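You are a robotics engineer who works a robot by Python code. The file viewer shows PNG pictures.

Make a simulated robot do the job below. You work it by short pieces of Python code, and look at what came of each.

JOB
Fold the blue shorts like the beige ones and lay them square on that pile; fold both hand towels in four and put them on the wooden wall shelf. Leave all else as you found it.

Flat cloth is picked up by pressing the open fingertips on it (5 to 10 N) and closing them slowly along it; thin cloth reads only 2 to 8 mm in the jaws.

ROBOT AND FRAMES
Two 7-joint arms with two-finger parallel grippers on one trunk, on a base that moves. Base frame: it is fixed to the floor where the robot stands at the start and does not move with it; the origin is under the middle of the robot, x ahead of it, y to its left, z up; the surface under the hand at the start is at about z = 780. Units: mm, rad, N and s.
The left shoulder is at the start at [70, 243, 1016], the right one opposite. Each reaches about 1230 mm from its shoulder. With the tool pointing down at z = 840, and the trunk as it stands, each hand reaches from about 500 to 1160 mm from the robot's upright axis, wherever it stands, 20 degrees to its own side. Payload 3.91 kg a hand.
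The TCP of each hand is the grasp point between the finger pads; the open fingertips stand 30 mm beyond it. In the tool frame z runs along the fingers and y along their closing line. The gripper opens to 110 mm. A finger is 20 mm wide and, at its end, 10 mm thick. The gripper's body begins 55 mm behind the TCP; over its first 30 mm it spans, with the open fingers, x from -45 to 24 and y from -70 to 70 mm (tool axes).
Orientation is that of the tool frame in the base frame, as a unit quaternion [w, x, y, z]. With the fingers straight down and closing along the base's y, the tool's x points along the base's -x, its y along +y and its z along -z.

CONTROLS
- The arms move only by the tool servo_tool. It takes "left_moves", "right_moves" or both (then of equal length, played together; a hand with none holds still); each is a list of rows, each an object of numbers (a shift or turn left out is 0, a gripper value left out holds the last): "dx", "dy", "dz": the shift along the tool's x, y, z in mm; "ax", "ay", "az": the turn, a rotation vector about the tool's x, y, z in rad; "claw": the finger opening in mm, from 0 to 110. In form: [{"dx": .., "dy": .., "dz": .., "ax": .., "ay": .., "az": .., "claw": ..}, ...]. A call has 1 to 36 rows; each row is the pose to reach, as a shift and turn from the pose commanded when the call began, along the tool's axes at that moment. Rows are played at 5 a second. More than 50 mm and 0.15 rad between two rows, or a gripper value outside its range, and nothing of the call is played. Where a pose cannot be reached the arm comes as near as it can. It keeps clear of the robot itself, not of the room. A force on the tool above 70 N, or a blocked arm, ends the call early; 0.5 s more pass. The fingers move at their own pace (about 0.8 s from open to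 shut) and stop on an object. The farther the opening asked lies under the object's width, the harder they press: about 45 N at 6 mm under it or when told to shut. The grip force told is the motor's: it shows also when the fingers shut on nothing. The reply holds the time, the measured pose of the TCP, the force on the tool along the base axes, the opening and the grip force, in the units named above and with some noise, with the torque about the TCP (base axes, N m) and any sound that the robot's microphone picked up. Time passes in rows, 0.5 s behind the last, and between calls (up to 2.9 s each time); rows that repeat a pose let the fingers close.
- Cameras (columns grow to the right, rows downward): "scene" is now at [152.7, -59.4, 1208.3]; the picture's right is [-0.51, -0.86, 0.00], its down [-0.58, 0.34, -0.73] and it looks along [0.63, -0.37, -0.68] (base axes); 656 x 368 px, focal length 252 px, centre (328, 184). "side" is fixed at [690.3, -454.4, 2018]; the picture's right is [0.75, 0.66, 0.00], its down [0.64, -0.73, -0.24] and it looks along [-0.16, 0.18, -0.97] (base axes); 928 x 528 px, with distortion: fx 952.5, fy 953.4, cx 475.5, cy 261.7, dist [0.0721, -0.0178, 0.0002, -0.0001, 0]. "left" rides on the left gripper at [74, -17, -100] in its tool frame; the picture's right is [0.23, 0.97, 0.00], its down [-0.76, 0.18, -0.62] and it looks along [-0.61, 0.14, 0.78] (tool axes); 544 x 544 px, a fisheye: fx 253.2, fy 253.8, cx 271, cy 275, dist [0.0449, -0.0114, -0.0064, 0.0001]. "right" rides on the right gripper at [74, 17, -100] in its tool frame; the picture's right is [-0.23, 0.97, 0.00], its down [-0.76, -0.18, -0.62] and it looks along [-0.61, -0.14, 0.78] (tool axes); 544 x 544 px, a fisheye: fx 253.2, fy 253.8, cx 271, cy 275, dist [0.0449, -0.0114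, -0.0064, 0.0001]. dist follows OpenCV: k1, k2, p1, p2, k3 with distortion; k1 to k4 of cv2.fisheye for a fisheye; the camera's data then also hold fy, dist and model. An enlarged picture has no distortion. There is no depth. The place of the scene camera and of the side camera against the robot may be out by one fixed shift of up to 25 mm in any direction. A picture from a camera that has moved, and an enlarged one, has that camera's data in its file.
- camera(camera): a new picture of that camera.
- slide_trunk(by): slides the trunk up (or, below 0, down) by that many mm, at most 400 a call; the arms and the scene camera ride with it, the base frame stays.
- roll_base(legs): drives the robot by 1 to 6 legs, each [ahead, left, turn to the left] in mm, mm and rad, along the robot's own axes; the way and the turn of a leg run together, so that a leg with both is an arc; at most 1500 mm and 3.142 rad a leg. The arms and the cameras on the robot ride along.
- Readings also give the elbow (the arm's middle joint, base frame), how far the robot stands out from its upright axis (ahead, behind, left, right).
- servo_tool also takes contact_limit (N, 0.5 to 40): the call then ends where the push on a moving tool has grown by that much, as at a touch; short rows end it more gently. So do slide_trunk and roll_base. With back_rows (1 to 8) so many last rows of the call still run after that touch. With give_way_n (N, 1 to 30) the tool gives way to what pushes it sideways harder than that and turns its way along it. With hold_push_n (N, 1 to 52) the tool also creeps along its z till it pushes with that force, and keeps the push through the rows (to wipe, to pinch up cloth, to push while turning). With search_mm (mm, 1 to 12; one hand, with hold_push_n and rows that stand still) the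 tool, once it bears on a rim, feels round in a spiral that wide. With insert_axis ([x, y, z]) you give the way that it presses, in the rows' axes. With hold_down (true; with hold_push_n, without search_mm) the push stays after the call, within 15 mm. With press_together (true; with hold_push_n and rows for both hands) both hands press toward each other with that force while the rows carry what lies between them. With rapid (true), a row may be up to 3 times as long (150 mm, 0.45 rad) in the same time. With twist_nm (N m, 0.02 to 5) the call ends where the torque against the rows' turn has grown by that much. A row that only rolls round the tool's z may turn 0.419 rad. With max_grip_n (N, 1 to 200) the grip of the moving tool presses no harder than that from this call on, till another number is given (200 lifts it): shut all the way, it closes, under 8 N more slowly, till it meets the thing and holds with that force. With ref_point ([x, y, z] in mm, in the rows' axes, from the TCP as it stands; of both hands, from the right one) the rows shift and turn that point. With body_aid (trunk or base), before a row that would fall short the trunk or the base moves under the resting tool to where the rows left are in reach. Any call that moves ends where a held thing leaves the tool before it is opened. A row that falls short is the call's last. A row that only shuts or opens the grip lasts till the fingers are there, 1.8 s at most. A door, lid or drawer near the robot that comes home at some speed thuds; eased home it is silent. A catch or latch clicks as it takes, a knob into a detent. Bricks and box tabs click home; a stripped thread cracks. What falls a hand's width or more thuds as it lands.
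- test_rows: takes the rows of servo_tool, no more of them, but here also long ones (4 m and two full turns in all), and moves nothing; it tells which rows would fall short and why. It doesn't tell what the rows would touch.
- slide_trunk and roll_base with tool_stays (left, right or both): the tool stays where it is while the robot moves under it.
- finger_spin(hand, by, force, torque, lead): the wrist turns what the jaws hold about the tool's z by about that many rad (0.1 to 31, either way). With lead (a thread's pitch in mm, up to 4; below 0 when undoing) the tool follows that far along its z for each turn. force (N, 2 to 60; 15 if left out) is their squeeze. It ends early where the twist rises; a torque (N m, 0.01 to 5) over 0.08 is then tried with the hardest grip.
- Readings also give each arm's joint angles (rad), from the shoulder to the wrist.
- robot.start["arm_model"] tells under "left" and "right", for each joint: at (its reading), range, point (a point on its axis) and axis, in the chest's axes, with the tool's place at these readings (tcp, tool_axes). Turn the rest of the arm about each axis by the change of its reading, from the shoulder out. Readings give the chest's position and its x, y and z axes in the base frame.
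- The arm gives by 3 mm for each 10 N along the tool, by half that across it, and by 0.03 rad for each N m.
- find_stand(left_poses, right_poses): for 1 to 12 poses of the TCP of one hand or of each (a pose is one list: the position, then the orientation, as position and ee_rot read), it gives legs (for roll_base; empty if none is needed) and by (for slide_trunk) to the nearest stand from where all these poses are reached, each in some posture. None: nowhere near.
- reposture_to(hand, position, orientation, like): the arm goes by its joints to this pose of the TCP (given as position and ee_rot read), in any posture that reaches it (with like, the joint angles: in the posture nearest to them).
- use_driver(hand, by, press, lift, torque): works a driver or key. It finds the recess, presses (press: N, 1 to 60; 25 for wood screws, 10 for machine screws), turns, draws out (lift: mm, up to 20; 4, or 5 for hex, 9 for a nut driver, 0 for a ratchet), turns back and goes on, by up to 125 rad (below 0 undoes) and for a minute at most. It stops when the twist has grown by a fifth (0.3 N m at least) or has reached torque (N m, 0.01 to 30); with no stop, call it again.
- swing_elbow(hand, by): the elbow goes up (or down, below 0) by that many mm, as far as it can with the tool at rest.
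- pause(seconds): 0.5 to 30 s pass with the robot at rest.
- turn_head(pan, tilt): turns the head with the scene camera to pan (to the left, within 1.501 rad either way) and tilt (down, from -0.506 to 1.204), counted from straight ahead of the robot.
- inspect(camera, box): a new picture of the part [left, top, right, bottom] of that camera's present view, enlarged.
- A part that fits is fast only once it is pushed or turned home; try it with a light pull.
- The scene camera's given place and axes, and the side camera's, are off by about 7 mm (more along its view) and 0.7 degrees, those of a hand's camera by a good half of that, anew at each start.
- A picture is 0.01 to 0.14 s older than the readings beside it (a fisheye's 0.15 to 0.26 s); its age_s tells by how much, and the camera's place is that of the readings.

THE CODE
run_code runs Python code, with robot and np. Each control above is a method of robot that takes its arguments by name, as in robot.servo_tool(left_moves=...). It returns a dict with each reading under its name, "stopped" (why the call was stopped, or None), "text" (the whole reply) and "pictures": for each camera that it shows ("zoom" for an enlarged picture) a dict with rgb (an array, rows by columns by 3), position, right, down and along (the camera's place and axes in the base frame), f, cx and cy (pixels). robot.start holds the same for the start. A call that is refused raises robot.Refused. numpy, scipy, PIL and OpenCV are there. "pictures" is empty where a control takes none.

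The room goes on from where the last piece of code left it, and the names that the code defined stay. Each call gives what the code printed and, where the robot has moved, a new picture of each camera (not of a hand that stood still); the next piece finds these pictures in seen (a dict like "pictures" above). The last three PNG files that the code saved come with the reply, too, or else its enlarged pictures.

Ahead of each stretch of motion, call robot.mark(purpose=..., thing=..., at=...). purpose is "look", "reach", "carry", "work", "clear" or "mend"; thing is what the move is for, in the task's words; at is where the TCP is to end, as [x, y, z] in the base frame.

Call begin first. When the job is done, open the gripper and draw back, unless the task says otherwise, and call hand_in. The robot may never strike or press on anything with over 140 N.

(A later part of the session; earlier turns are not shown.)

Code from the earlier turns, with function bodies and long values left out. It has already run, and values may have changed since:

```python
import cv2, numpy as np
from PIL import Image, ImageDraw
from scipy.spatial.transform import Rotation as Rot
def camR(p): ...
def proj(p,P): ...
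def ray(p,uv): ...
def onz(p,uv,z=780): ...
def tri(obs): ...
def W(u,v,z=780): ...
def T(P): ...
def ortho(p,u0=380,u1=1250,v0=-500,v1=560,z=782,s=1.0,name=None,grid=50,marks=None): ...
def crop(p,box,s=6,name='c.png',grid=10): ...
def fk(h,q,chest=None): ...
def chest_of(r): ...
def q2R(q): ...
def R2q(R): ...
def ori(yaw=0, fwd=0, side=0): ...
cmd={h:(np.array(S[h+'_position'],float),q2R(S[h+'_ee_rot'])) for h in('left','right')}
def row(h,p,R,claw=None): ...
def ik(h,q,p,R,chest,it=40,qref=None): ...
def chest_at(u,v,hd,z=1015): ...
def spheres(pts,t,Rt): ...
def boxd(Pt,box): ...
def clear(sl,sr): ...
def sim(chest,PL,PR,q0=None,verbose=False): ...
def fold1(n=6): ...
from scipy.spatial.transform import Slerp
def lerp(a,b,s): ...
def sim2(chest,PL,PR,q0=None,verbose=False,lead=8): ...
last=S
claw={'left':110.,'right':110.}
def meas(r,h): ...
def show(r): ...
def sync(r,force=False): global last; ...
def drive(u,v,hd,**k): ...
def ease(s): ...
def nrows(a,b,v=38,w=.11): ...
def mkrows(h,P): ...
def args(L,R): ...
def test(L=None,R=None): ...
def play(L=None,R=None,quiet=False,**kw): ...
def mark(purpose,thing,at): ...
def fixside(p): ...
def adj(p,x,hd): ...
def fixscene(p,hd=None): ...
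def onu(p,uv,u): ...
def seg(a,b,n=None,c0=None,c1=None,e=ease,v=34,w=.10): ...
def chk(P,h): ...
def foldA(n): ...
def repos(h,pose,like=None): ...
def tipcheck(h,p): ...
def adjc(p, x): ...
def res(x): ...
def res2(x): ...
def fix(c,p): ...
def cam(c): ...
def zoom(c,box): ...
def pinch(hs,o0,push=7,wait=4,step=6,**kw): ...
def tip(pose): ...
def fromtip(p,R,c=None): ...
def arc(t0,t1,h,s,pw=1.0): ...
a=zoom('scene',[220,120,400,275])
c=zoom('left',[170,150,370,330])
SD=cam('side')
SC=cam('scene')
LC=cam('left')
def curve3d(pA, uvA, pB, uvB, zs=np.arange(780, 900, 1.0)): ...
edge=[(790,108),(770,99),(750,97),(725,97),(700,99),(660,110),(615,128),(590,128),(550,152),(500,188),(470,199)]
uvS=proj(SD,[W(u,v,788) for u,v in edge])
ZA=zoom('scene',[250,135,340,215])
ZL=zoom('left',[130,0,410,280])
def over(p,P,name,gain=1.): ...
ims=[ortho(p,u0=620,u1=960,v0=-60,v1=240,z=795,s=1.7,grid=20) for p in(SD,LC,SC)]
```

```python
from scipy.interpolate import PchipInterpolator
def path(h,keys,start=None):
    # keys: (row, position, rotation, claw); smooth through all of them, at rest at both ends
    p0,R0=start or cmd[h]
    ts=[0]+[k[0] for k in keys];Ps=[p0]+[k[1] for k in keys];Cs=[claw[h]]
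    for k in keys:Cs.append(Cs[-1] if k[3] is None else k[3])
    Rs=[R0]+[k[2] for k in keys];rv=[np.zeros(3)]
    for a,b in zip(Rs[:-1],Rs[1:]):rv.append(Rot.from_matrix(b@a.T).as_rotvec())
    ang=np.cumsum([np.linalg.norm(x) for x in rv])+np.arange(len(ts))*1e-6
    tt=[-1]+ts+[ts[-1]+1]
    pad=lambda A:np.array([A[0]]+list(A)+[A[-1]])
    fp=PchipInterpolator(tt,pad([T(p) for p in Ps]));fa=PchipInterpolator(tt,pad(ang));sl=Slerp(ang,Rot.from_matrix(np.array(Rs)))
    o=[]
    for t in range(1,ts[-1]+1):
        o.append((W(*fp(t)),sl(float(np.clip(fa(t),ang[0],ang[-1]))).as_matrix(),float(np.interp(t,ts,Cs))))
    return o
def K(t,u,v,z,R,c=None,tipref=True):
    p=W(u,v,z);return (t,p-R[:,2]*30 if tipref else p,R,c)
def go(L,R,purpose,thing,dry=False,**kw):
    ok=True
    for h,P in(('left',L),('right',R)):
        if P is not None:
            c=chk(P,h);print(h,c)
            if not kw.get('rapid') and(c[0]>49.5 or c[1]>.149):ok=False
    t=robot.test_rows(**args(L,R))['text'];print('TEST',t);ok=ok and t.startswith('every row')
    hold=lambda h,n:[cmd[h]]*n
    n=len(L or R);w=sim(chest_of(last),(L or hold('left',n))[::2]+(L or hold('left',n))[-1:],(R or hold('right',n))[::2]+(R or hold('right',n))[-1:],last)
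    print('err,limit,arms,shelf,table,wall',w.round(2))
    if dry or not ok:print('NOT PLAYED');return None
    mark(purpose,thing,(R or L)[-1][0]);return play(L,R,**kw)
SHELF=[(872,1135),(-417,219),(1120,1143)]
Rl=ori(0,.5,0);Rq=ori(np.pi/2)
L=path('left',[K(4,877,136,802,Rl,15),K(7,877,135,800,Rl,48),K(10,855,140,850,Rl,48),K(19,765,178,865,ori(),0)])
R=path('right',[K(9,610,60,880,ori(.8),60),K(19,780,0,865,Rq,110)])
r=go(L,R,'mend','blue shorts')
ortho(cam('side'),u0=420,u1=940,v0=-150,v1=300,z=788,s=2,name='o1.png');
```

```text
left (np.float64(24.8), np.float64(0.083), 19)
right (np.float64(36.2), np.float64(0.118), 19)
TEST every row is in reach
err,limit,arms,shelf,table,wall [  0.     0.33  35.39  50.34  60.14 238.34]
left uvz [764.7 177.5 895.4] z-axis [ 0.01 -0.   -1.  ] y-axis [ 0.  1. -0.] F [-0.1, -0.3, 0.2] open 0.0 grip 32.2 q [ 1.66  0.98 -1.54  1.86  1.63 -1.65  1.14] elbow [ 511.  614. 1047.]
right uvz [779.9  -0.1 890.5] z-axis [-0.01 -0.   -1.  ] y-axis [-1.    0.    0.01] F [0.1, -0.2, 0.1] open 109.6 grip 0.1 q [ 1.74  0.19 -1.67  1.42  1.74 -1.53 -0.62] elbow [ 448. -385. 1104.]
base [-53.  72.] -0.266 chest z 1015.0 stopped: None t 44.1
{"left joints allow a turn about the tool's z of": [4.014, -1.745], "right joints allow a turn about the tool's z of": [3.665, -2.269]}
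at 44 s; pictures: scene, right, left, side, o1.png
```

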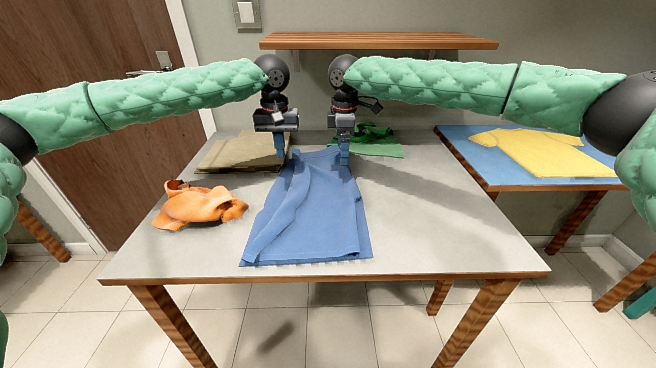

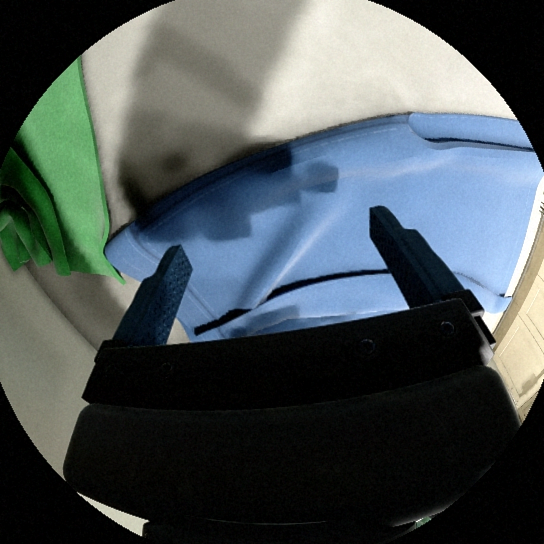

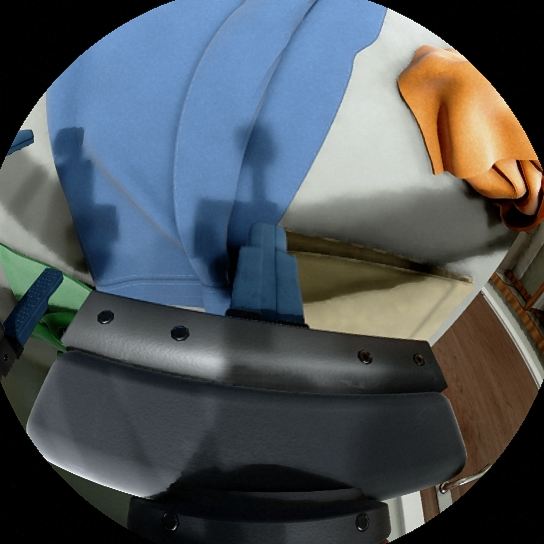

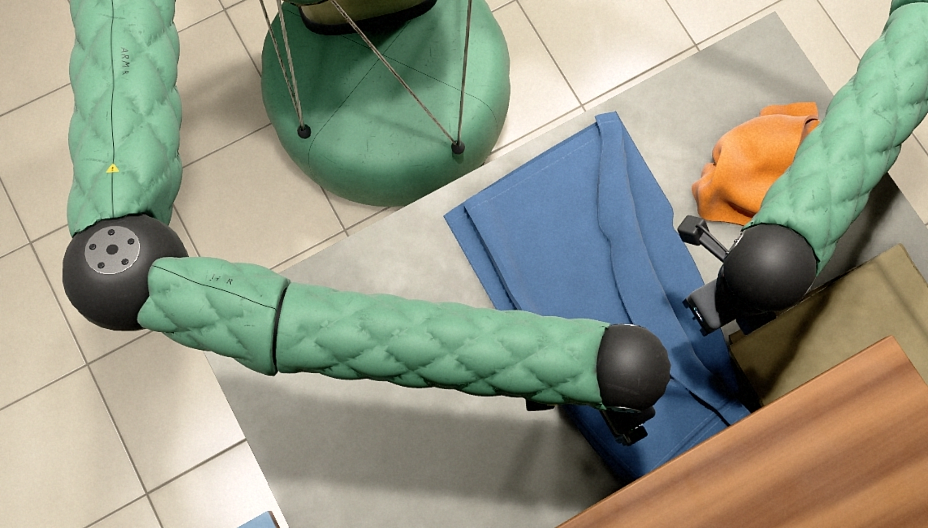

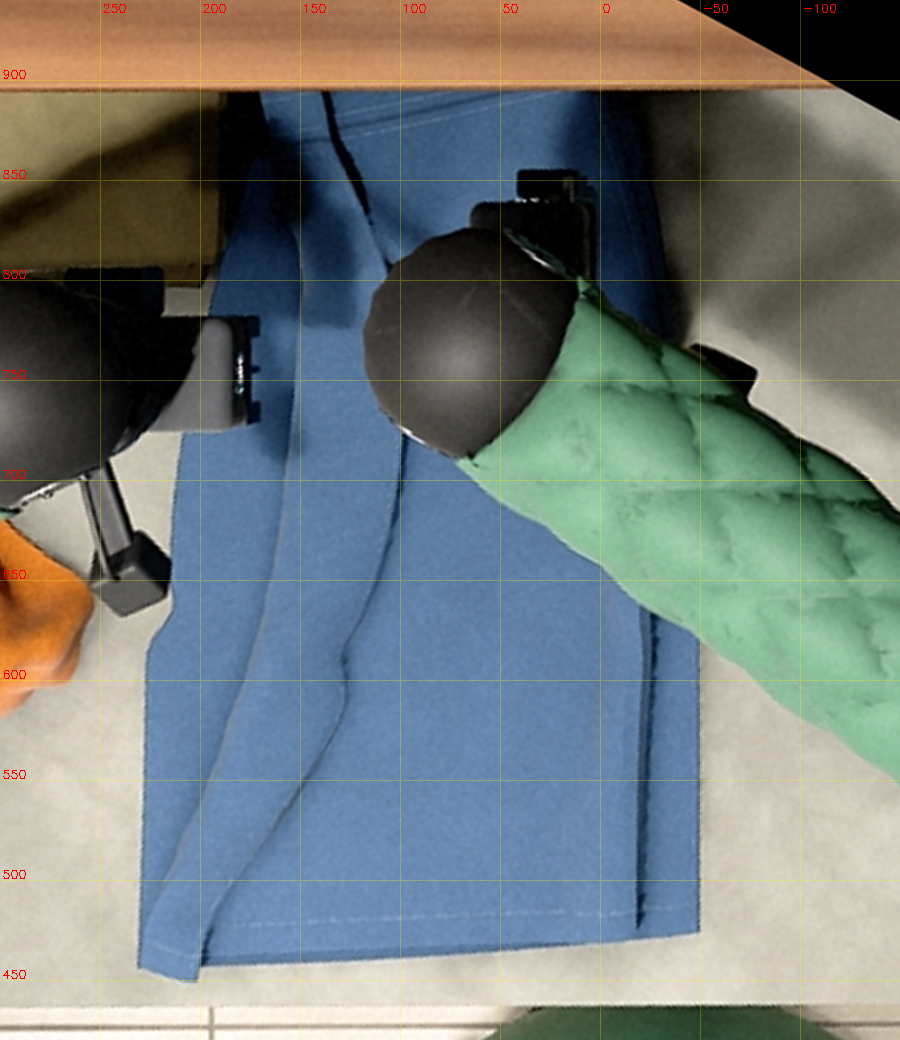

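```python
a=zoom('right',[340,60,544,220]);Image.fromarray(a['rgb']).save('a.png')
b=zoom('scene',[315,215,395,275]);Image.fromarray(b['rgb']).save('b.png')
ims=[ortho(cam(c),u0=440,u1=980,v0=-100,v1=260,z=787,s=1.5,grid=20) for c in('left','right','scene')]
Image.fromarray(np.hstack(ims)).save('c.png')
```

```text
at 44 s; pictures: a.png, b.png, c.png
```

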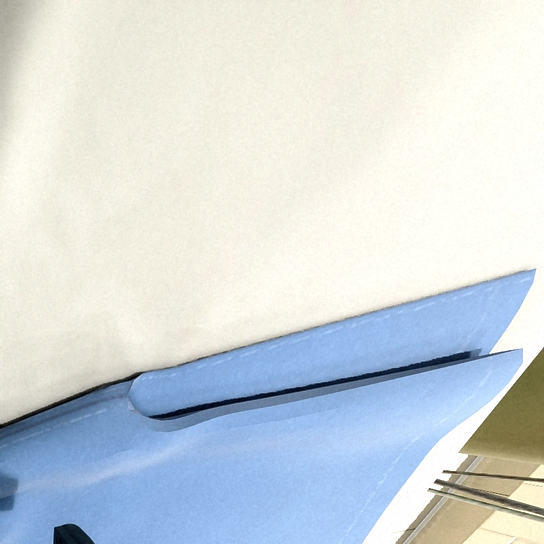

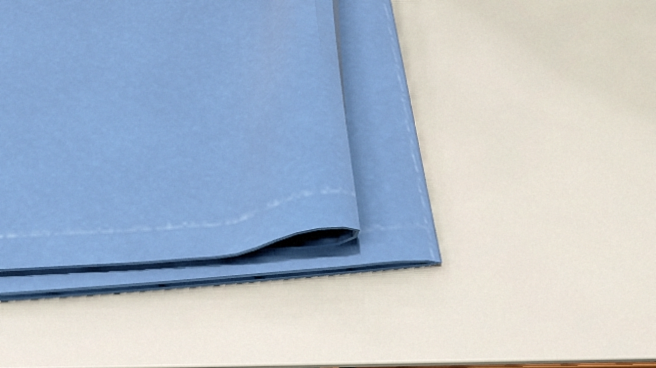

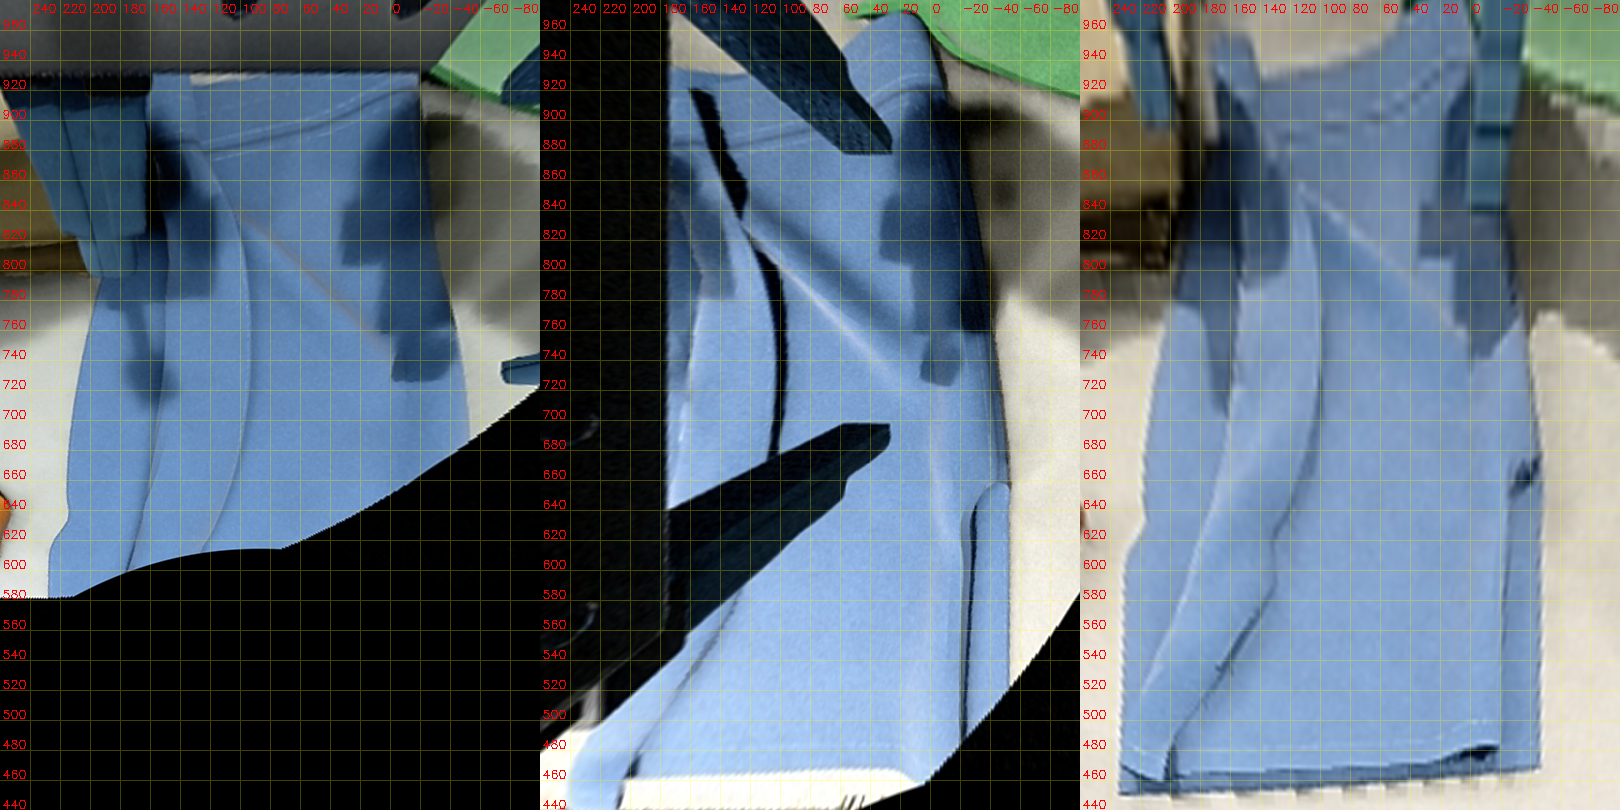

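```python
sync(last,True)
L=path('left',[K(4,765,178,788,ori(),0)]);R=path('right',[K(4,785,10,793,Rq,110)])
r=go(L,R,'mend','blue shorts',quiet=True)
def stroke(h,d,wait=4,n=5,push=3.5,other=True):
    o='left' if h=='right' else 'right';P={}
    P[h]=[(cmd[h][0],cmd[h][1],None)]*wait+[(cmd[h][0]+W(d[0],d[1],0)*ease(i/n),cmd[h][1],None) for i in range(1,n+1)]
    if other:P[o]=[(cmd[o][0],cmd[o][1],None)]*(wait+n)
    return play(P.get('left'),P.get('right'),hold_push_n=push)
r=stroke('right',(4,-26),push=4)
ortho(cam('side'),u0=420,u1=940,v0=-150,v1=300,z=788,s=2,name='o1.png');
```

```text
left (np.float64(26.6), np.float64(0.003), 4)
right (np.float64(23.5), np.float64(0.002), 4)
TEST every row is in reach
err,limit,arms,shelf,table,wall [  0.     0.37  40.67  55.24  61.   252.  ]
resync left 5.3 0.006
resync right 8.4 0.003
left uvz [764.8 178.  812.7] z-axis [-0.    0.01 -1.  ] y-axis [0.   1.   0.01] F [0.3, 0.0, 4.1] open 0.0 grip 32.6 q [ 1.58  0.98 -1.59  1.86  1.56 -1.56  1.14] elbow [ 512.  615. 1019.]
right uvz [789.2 -14.7 814.7] z-axis [-0.  0. -1.] y-axis [-1.  0.  0.] F [-0.1, 2.2, 3.4] open 109.6 grip 0.5 q [ 1.67  0.2  -1.71  1.4   1.68 -1.46 -0.64] elbow [ 451. -391. 1062.]
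base [-53.  72.] -0.266 chest z 1015.2 stopped: None t 47.5
{"left joints allow a turn about the tool's z of": [4.014, -1.745], "right joints allow a turn about the tool's z of": [3.665, -2.269]}
at 48 s; pictures: scene, right, left, side, o1.png
```

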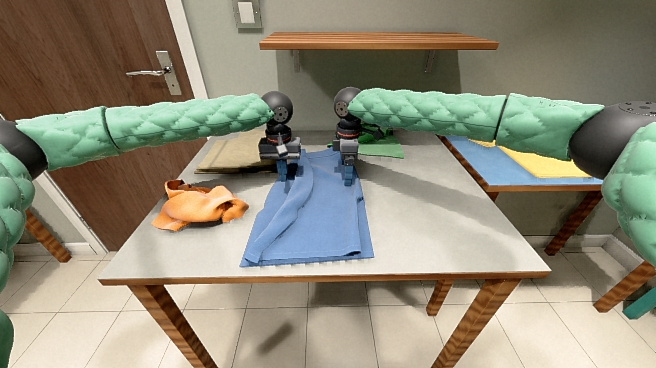

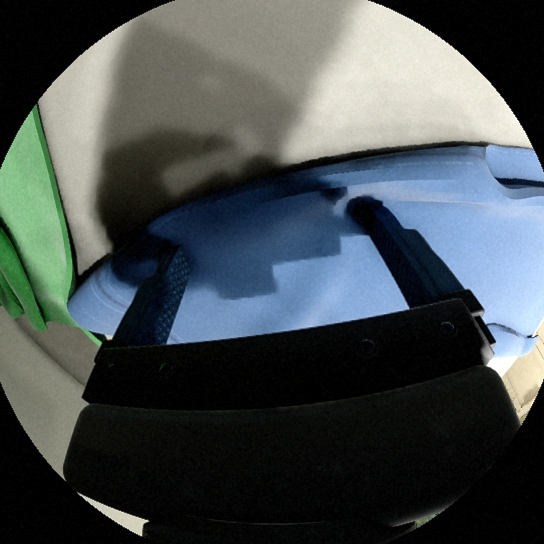

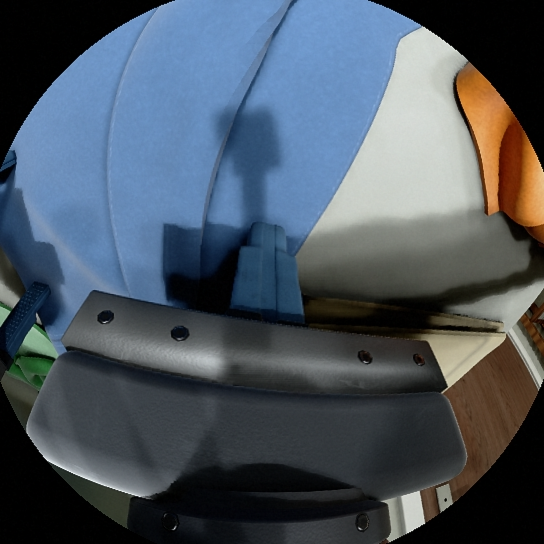

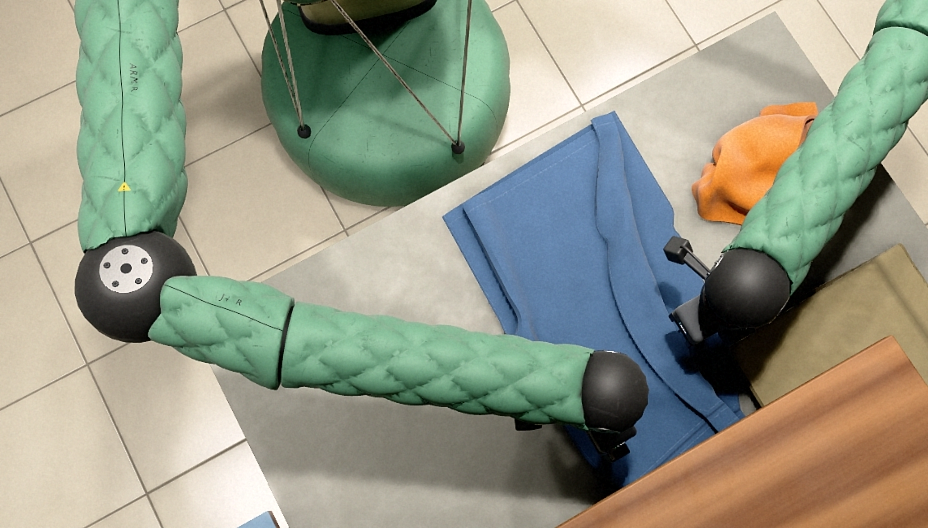

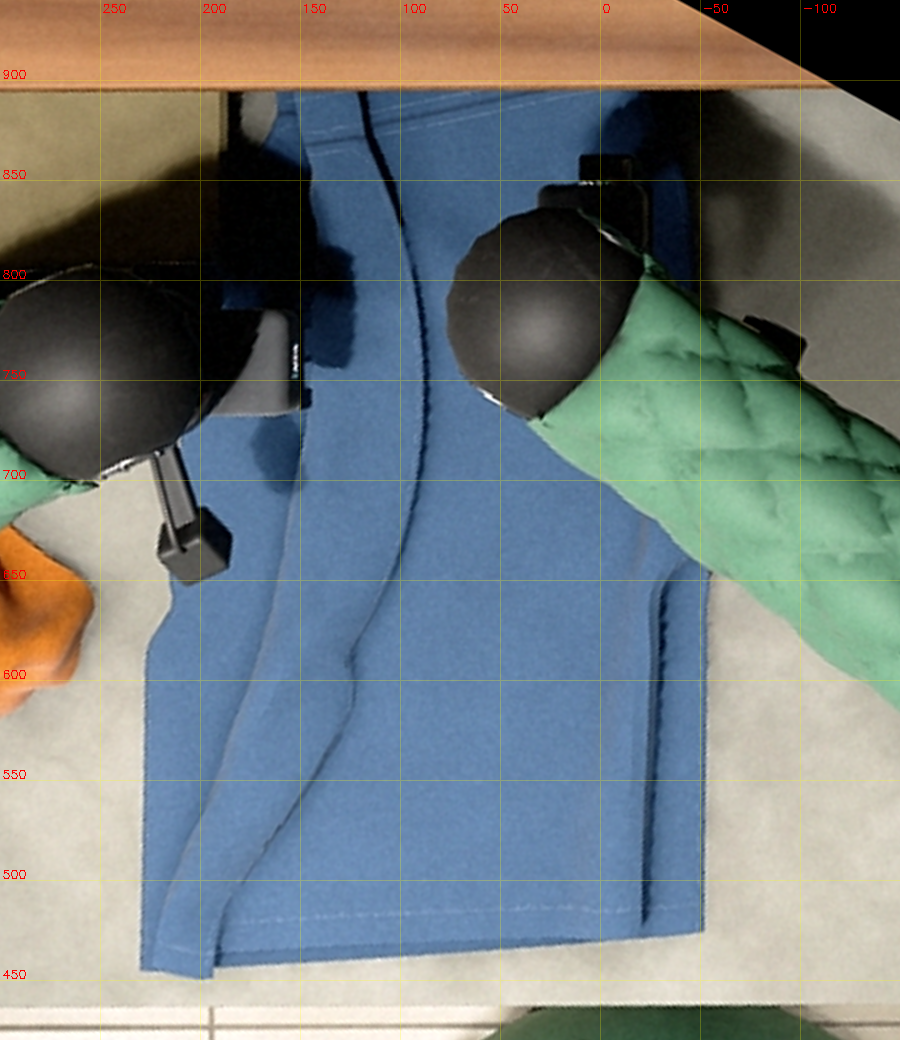

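```python
a=zoom('right',[330,90,544,260]);Image.fromarray(a['rgb']).save('a.png')
ims=[ortho(cam(c),u0=600,u1=980,v0=-100,v1=240,z=787,s=1.6,grid=20) for c in('left','right','scene')]
Image.fromarray(np.hstack(ims)).save('c.png')
```

```text
at 48 s; pictures: a.png, c.png
```

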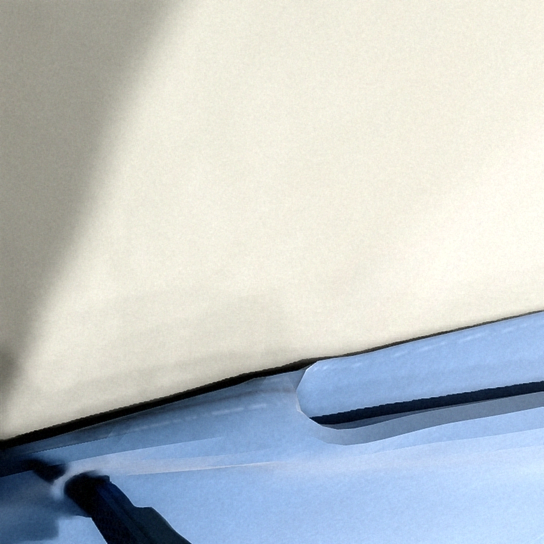

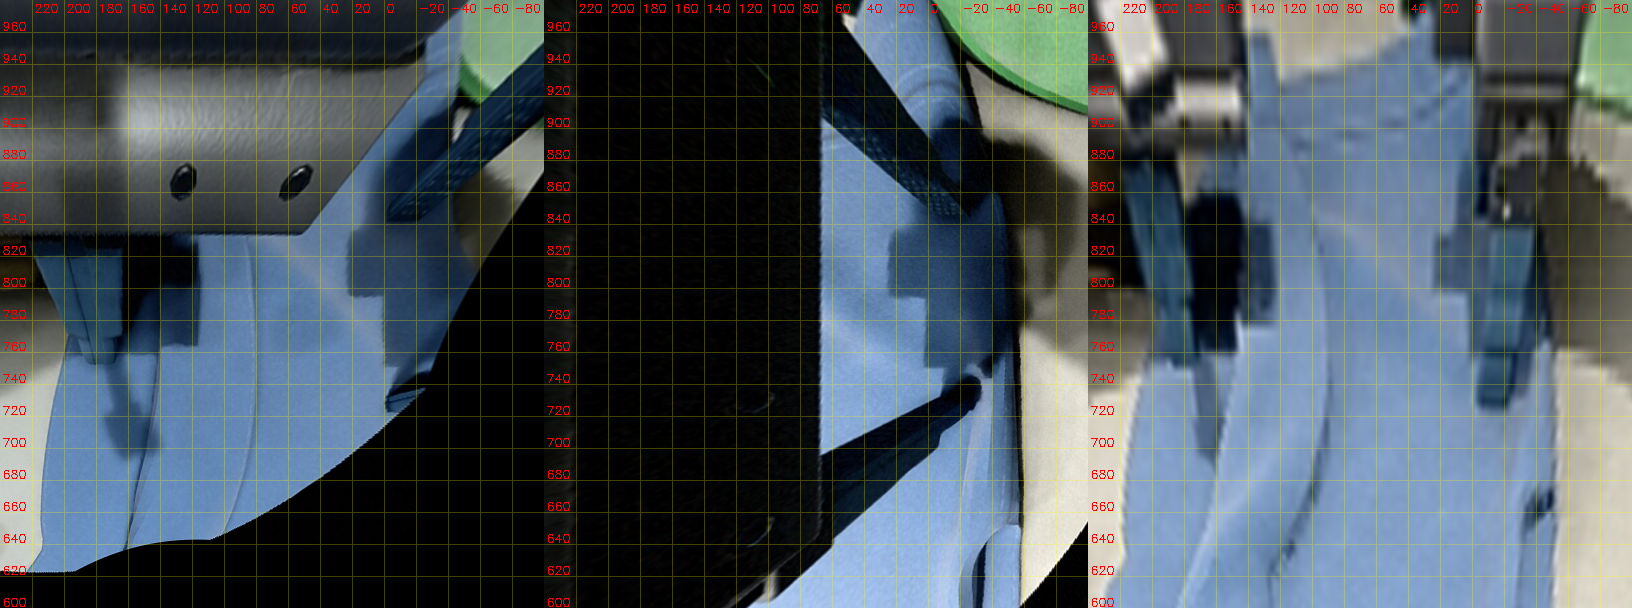

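```python
L=path('left',[K(3,760,178,815,ori(),0),K(10,570,208,825,ori(),0),K(17,552,211,800,ori(),0)])
R=path('right',[K(3,785,-15,818,Rq,110),K(17,497,-24,822,ori(),56)])
r=go(L,R,'reach','blue shorts')
ims=[ortho(cam(c),u0=440,u1=660,v0=-100,v1=260,z=786,s=2,grid=20) for c in('left','right')]
Image.fromarray(np.hstack(ims)).save('c.png')
```

```text
left (np.float64(39.1), np.float64(0.003), 17)
right (np.float64(30.2), np.float64(0.167), 17)
TEST every row is in reach
err,limit,arms,shelf,table,wall [  0.03   0.17  65.35  71.47  63.45 248.26]
NOT PLAYED
at 48 s; pictures: scene, side, c.png
```

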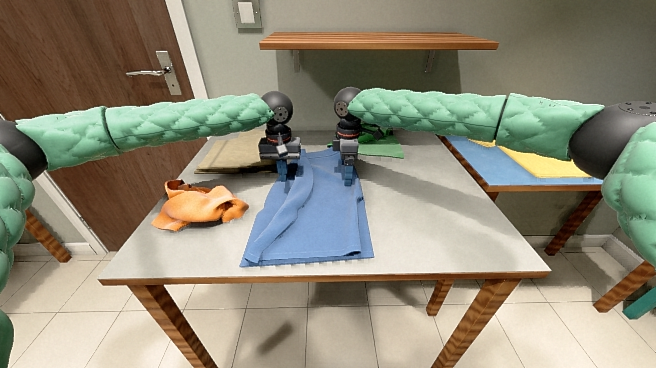

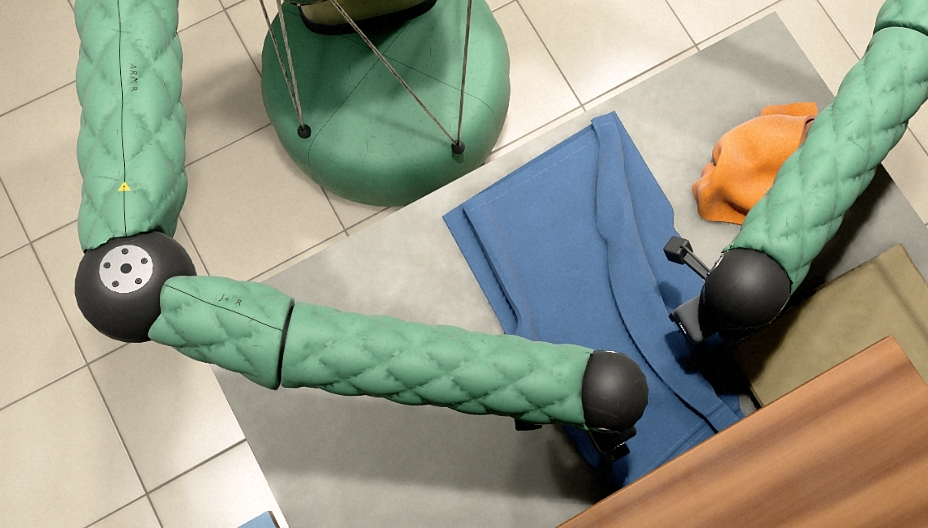

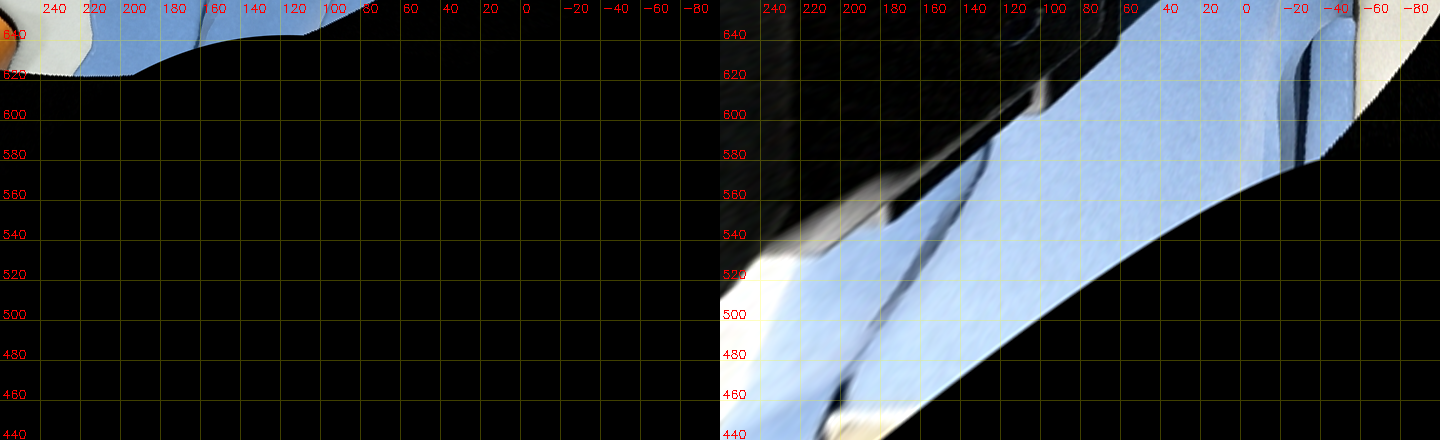

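```python
def path(h,keys,n=None,start=None):
    p0,R0=start or cmd[h]
    ts=[0]+[k[0] for k in keys];Ps=[p0]+[k[1] for k in keys];Cs=[claw[h]]
    for k in keys:Cs.append(Cs[-1] if k[3] is None else k[3])
    Rs=[R0]+[k[2] for k in keys];rv=[np.zeros(3)]
    for a,b in zip(Rs[:-1],Rs[1:]):rv.append(Rot.from_matrix(b@a.T).as_rotvec())
    ang=np.cumsum([np.linalg.norm(x) for x in rv])+np.arange(len(ts))*1e-6
    tt=[-1]+ts+[ts[-1]+1];pad=lambda A:np.array([A[0]]+list(A)+[A[-1]])
    fp=PchipInterpolator(tt,pad([T(p) for p in Ps]));fa=PchipInterpolator(tt,pad(ang));sl=Slerp(ang,Rot.from_matrix(np.array(Rs)))
    n=n or int(round(ts[-1]))
    return [(W(*fp(t)),sl(float(np.clip(fa(t),ang[0],ang[-1]))).as_matrix(),float(np.interp(t,ts,Cs))) for t in np.linspace(0,ts[-1],n+1)[1:]]
def plan(kl,kr,vmax=48,wmax=.145):
    n=int(round((kl or kr)[-1][0]))
    while True:
        L=path('left',kl,n) if kl else None;R=path('right',kr,n) if kr else None
        cs=[chk(P,h) for h,P in(('left',L),('right',R)) if P]
        if all(c[0]<=vmax and c[1]<=wmax for c in cs) or n>=36:return L,R
        n+=1
L,R=plan([K(3,760,178,815,ori(),0),K(10,570,208,825,ori(),0),K(17,552,211,800,ori(),0)],[K(3,785,-15,818,ori(1.45),110),K(17,497,-24,822,ori(),56)])
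r=go(L,R,'reach','blue shorts')
ims=[ortho(cam(c),u0=440,u1=660,v0=-100,v1=260,z=786,s=2,grid=20) for c in('left','right')]
Image.fromarray(np.hstack(ims)).save('c.png')
```

```text
left (np.float64(39.1), np.float64(0.003), 17)
right (np.float64(30.2), np.float64(0.143), 17)
TEST every row is in reach
err,limit,arms,shelf,table,wall [  0.03   0.17  65.35  71.47  63.45 248.08]
left uvz [551.7 210.8 829.2] z-axis [-0.01 -0.   -1.  ] y-axis [ 0.  1. -0.] F [0.1, -0.3, 0.0] open 0.0 grip 32.0 q [ 1.6   1.2  -1.58  2.35  1.59 -1.57  1.42] elbow [ 433.  699. 1022.]
right uvz [496.4 -26.9 850.3] z-axis [-0. -0. -1.] y-axis [-0.01  1.   -0.  ] F [0.2, -0.1, -0.4] open 55.8 grip 0.0 q [ 1.82  0.46 -1.76  2.16  1.71 -1.38  1.4 ] elbow [ 371. -506. 1134.]
base [-53.  72.] -0.266 chest z 1014.8 stopped: None t 51.3
{"left joints allow a turn about the tool's z of": [4.363, -1.571], "right joints allow a turn about the tool's z of": [1.571, -4.363]}
at 51 s; pictures: scene, right, left, side, c.png
```

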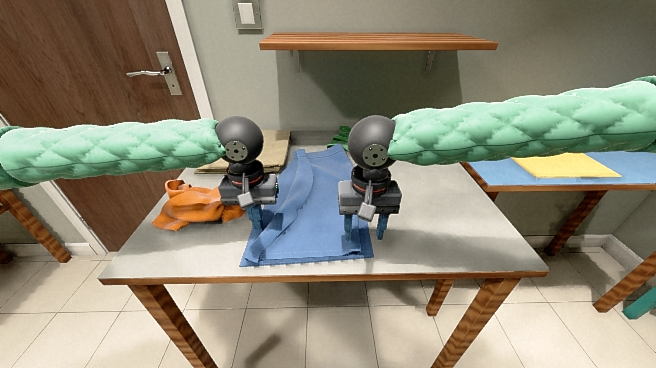

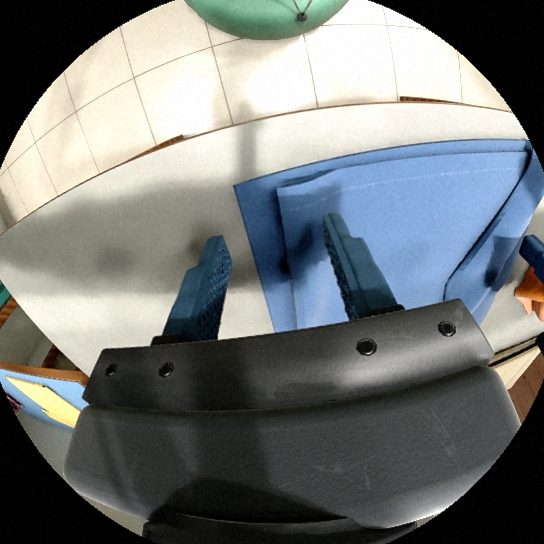

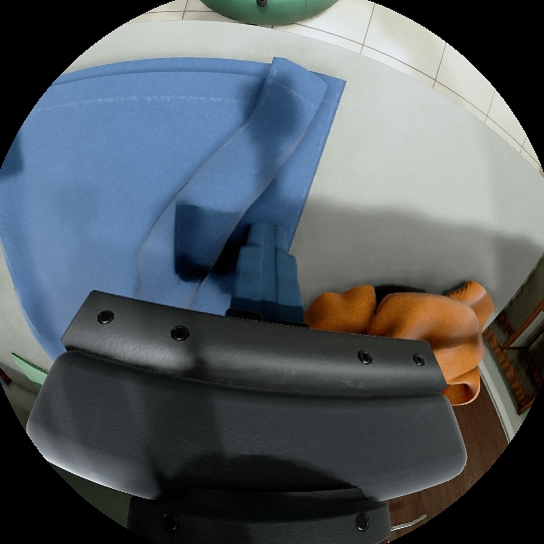

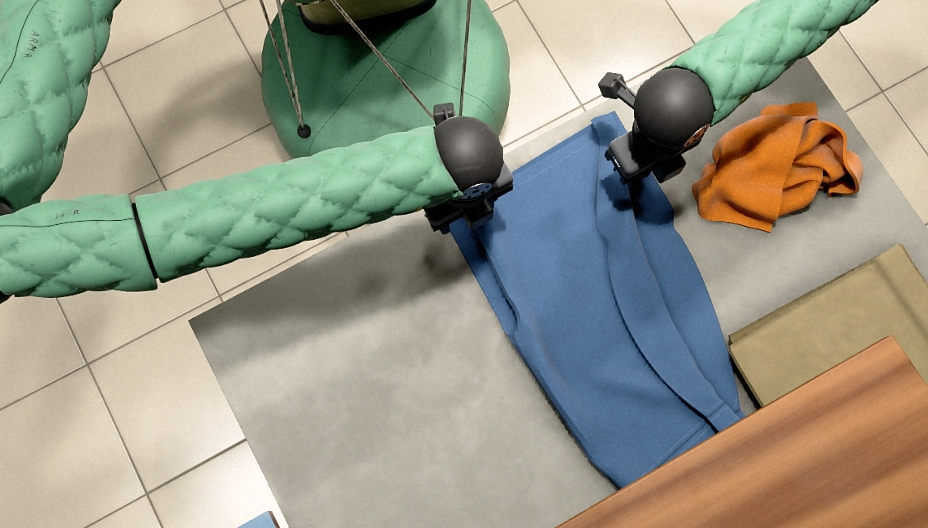

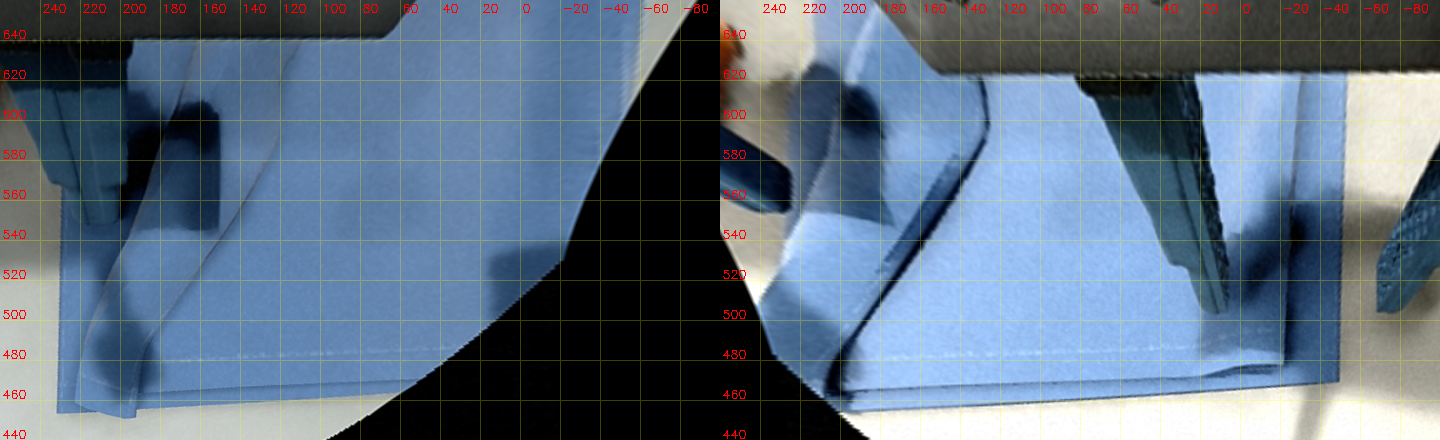

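```python
sync(last,True)
L,R=plan([K(4,553,212,788,ori(),0)],[K(2,496,-5,808,ori(),31),K(4,496,0,792,ori(),31)])
r=go(L,R,'mend','blue shorts',quiet=True)
r=stroke('right',(-2,-28),push=4)
ims=[ortho(cam(c),u0=440,u1=660,v0=-100,v1=260,z=786,s=2,grid=20) for c in('side','right')]
Image.fromarray(np.hstack(ims)).save('c.png')
```

```text
left (np.float64(3.9), np.float64(0.002), 4)
right (np.float64(14.3), np.float64(0.004), 4)
TEST every row is in reach
err,limit,arms,shelf,table,wall [  0.03   0.18  68.72 287.27  61.   511.98]
resync left 5.5 0.006
resync right 7.4 0.009
left uvz [553.4 212.  812.5] z-axis [-0. -0. -1.] y-axis [ 0.  1. -0.] F [-0.7, -1.5, 4.6] open 0.0 grip 32.3 q [ 1.57  1.2  -1.59  2.35  1.56 -1.55  1.41] elbow [ 432.  700. 1016.]
right uvz [494.6 -27.5 814.6] z-axis [ 0.01  0.   -1.  ] y-axis [0. 1. 0.] F [0.8, 1.3, 3.1] open 30.8 grip 0.6 q [ 1.78  0.45 -1.79  2.17  1.64 -1.36  1.43] elbow [ 376. -507. 1110.]
base [-53.  72.] -0.266 chest z 1014.9 stopped: None t 54.9
{"left joints allow a turn about the tool's z of": [4.363, -1.571], "right joints allow a turn about the tool's z of": [1.571, -4.363]}
at 55 s; pictures: scene, right, left, side, c.png
```

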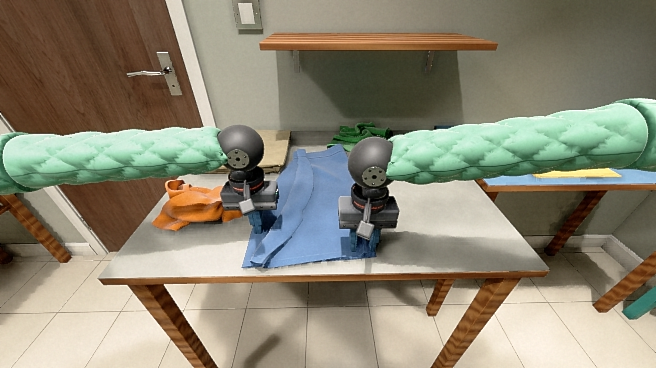

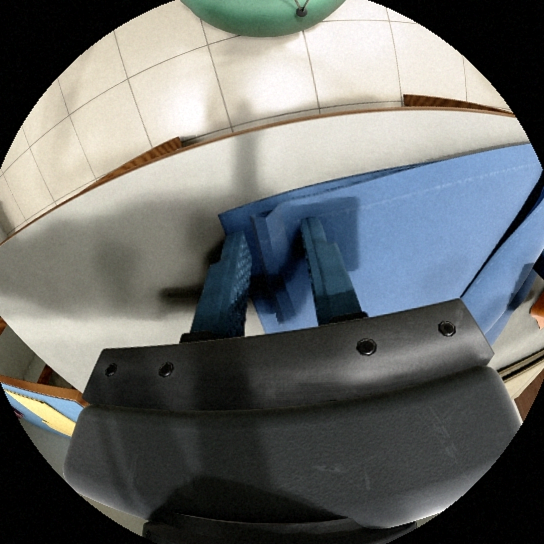

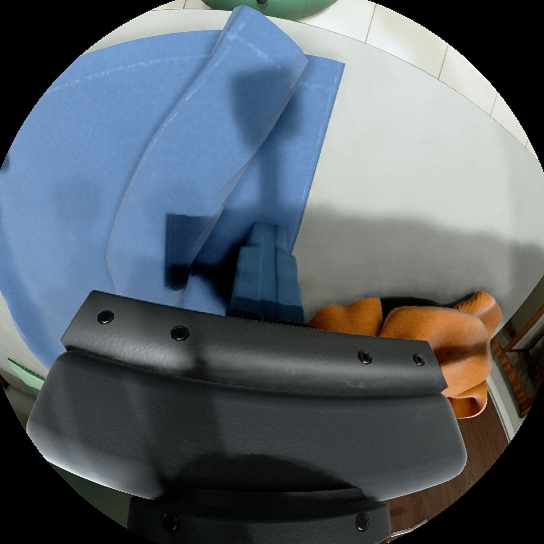

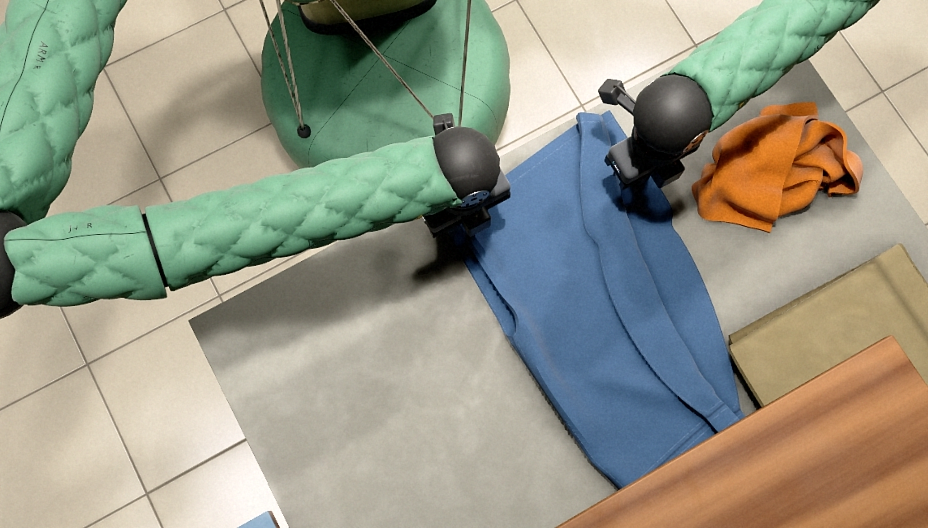

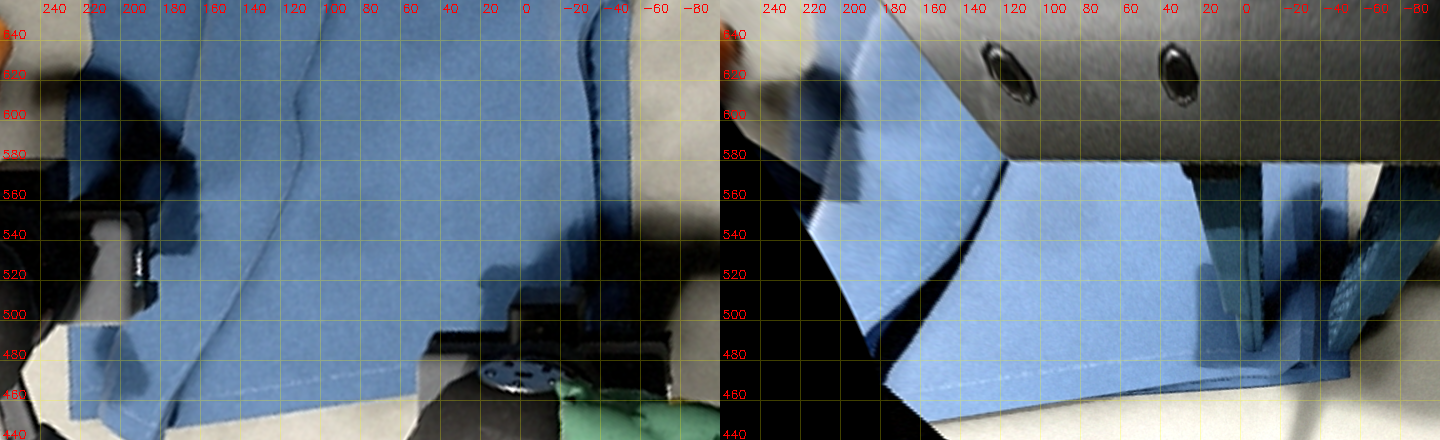

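```python
a=zoom('right',[200,170,350,320]);Image.fromarray(np.clip(a['rgb']*1.3,0,255).astype(np.uint8)).save('a.png')
ortho(cam('side'),u0=420,u1=940,v0=-150,v1=300,z=788,s=2,name='o1.png');
b=zoom('scene',[270,125,390,192]);Image.fromarray(b['rgb']).save('b.png')
```

```text
at 55 s; pictures: a.png, o1.png, b.png
```

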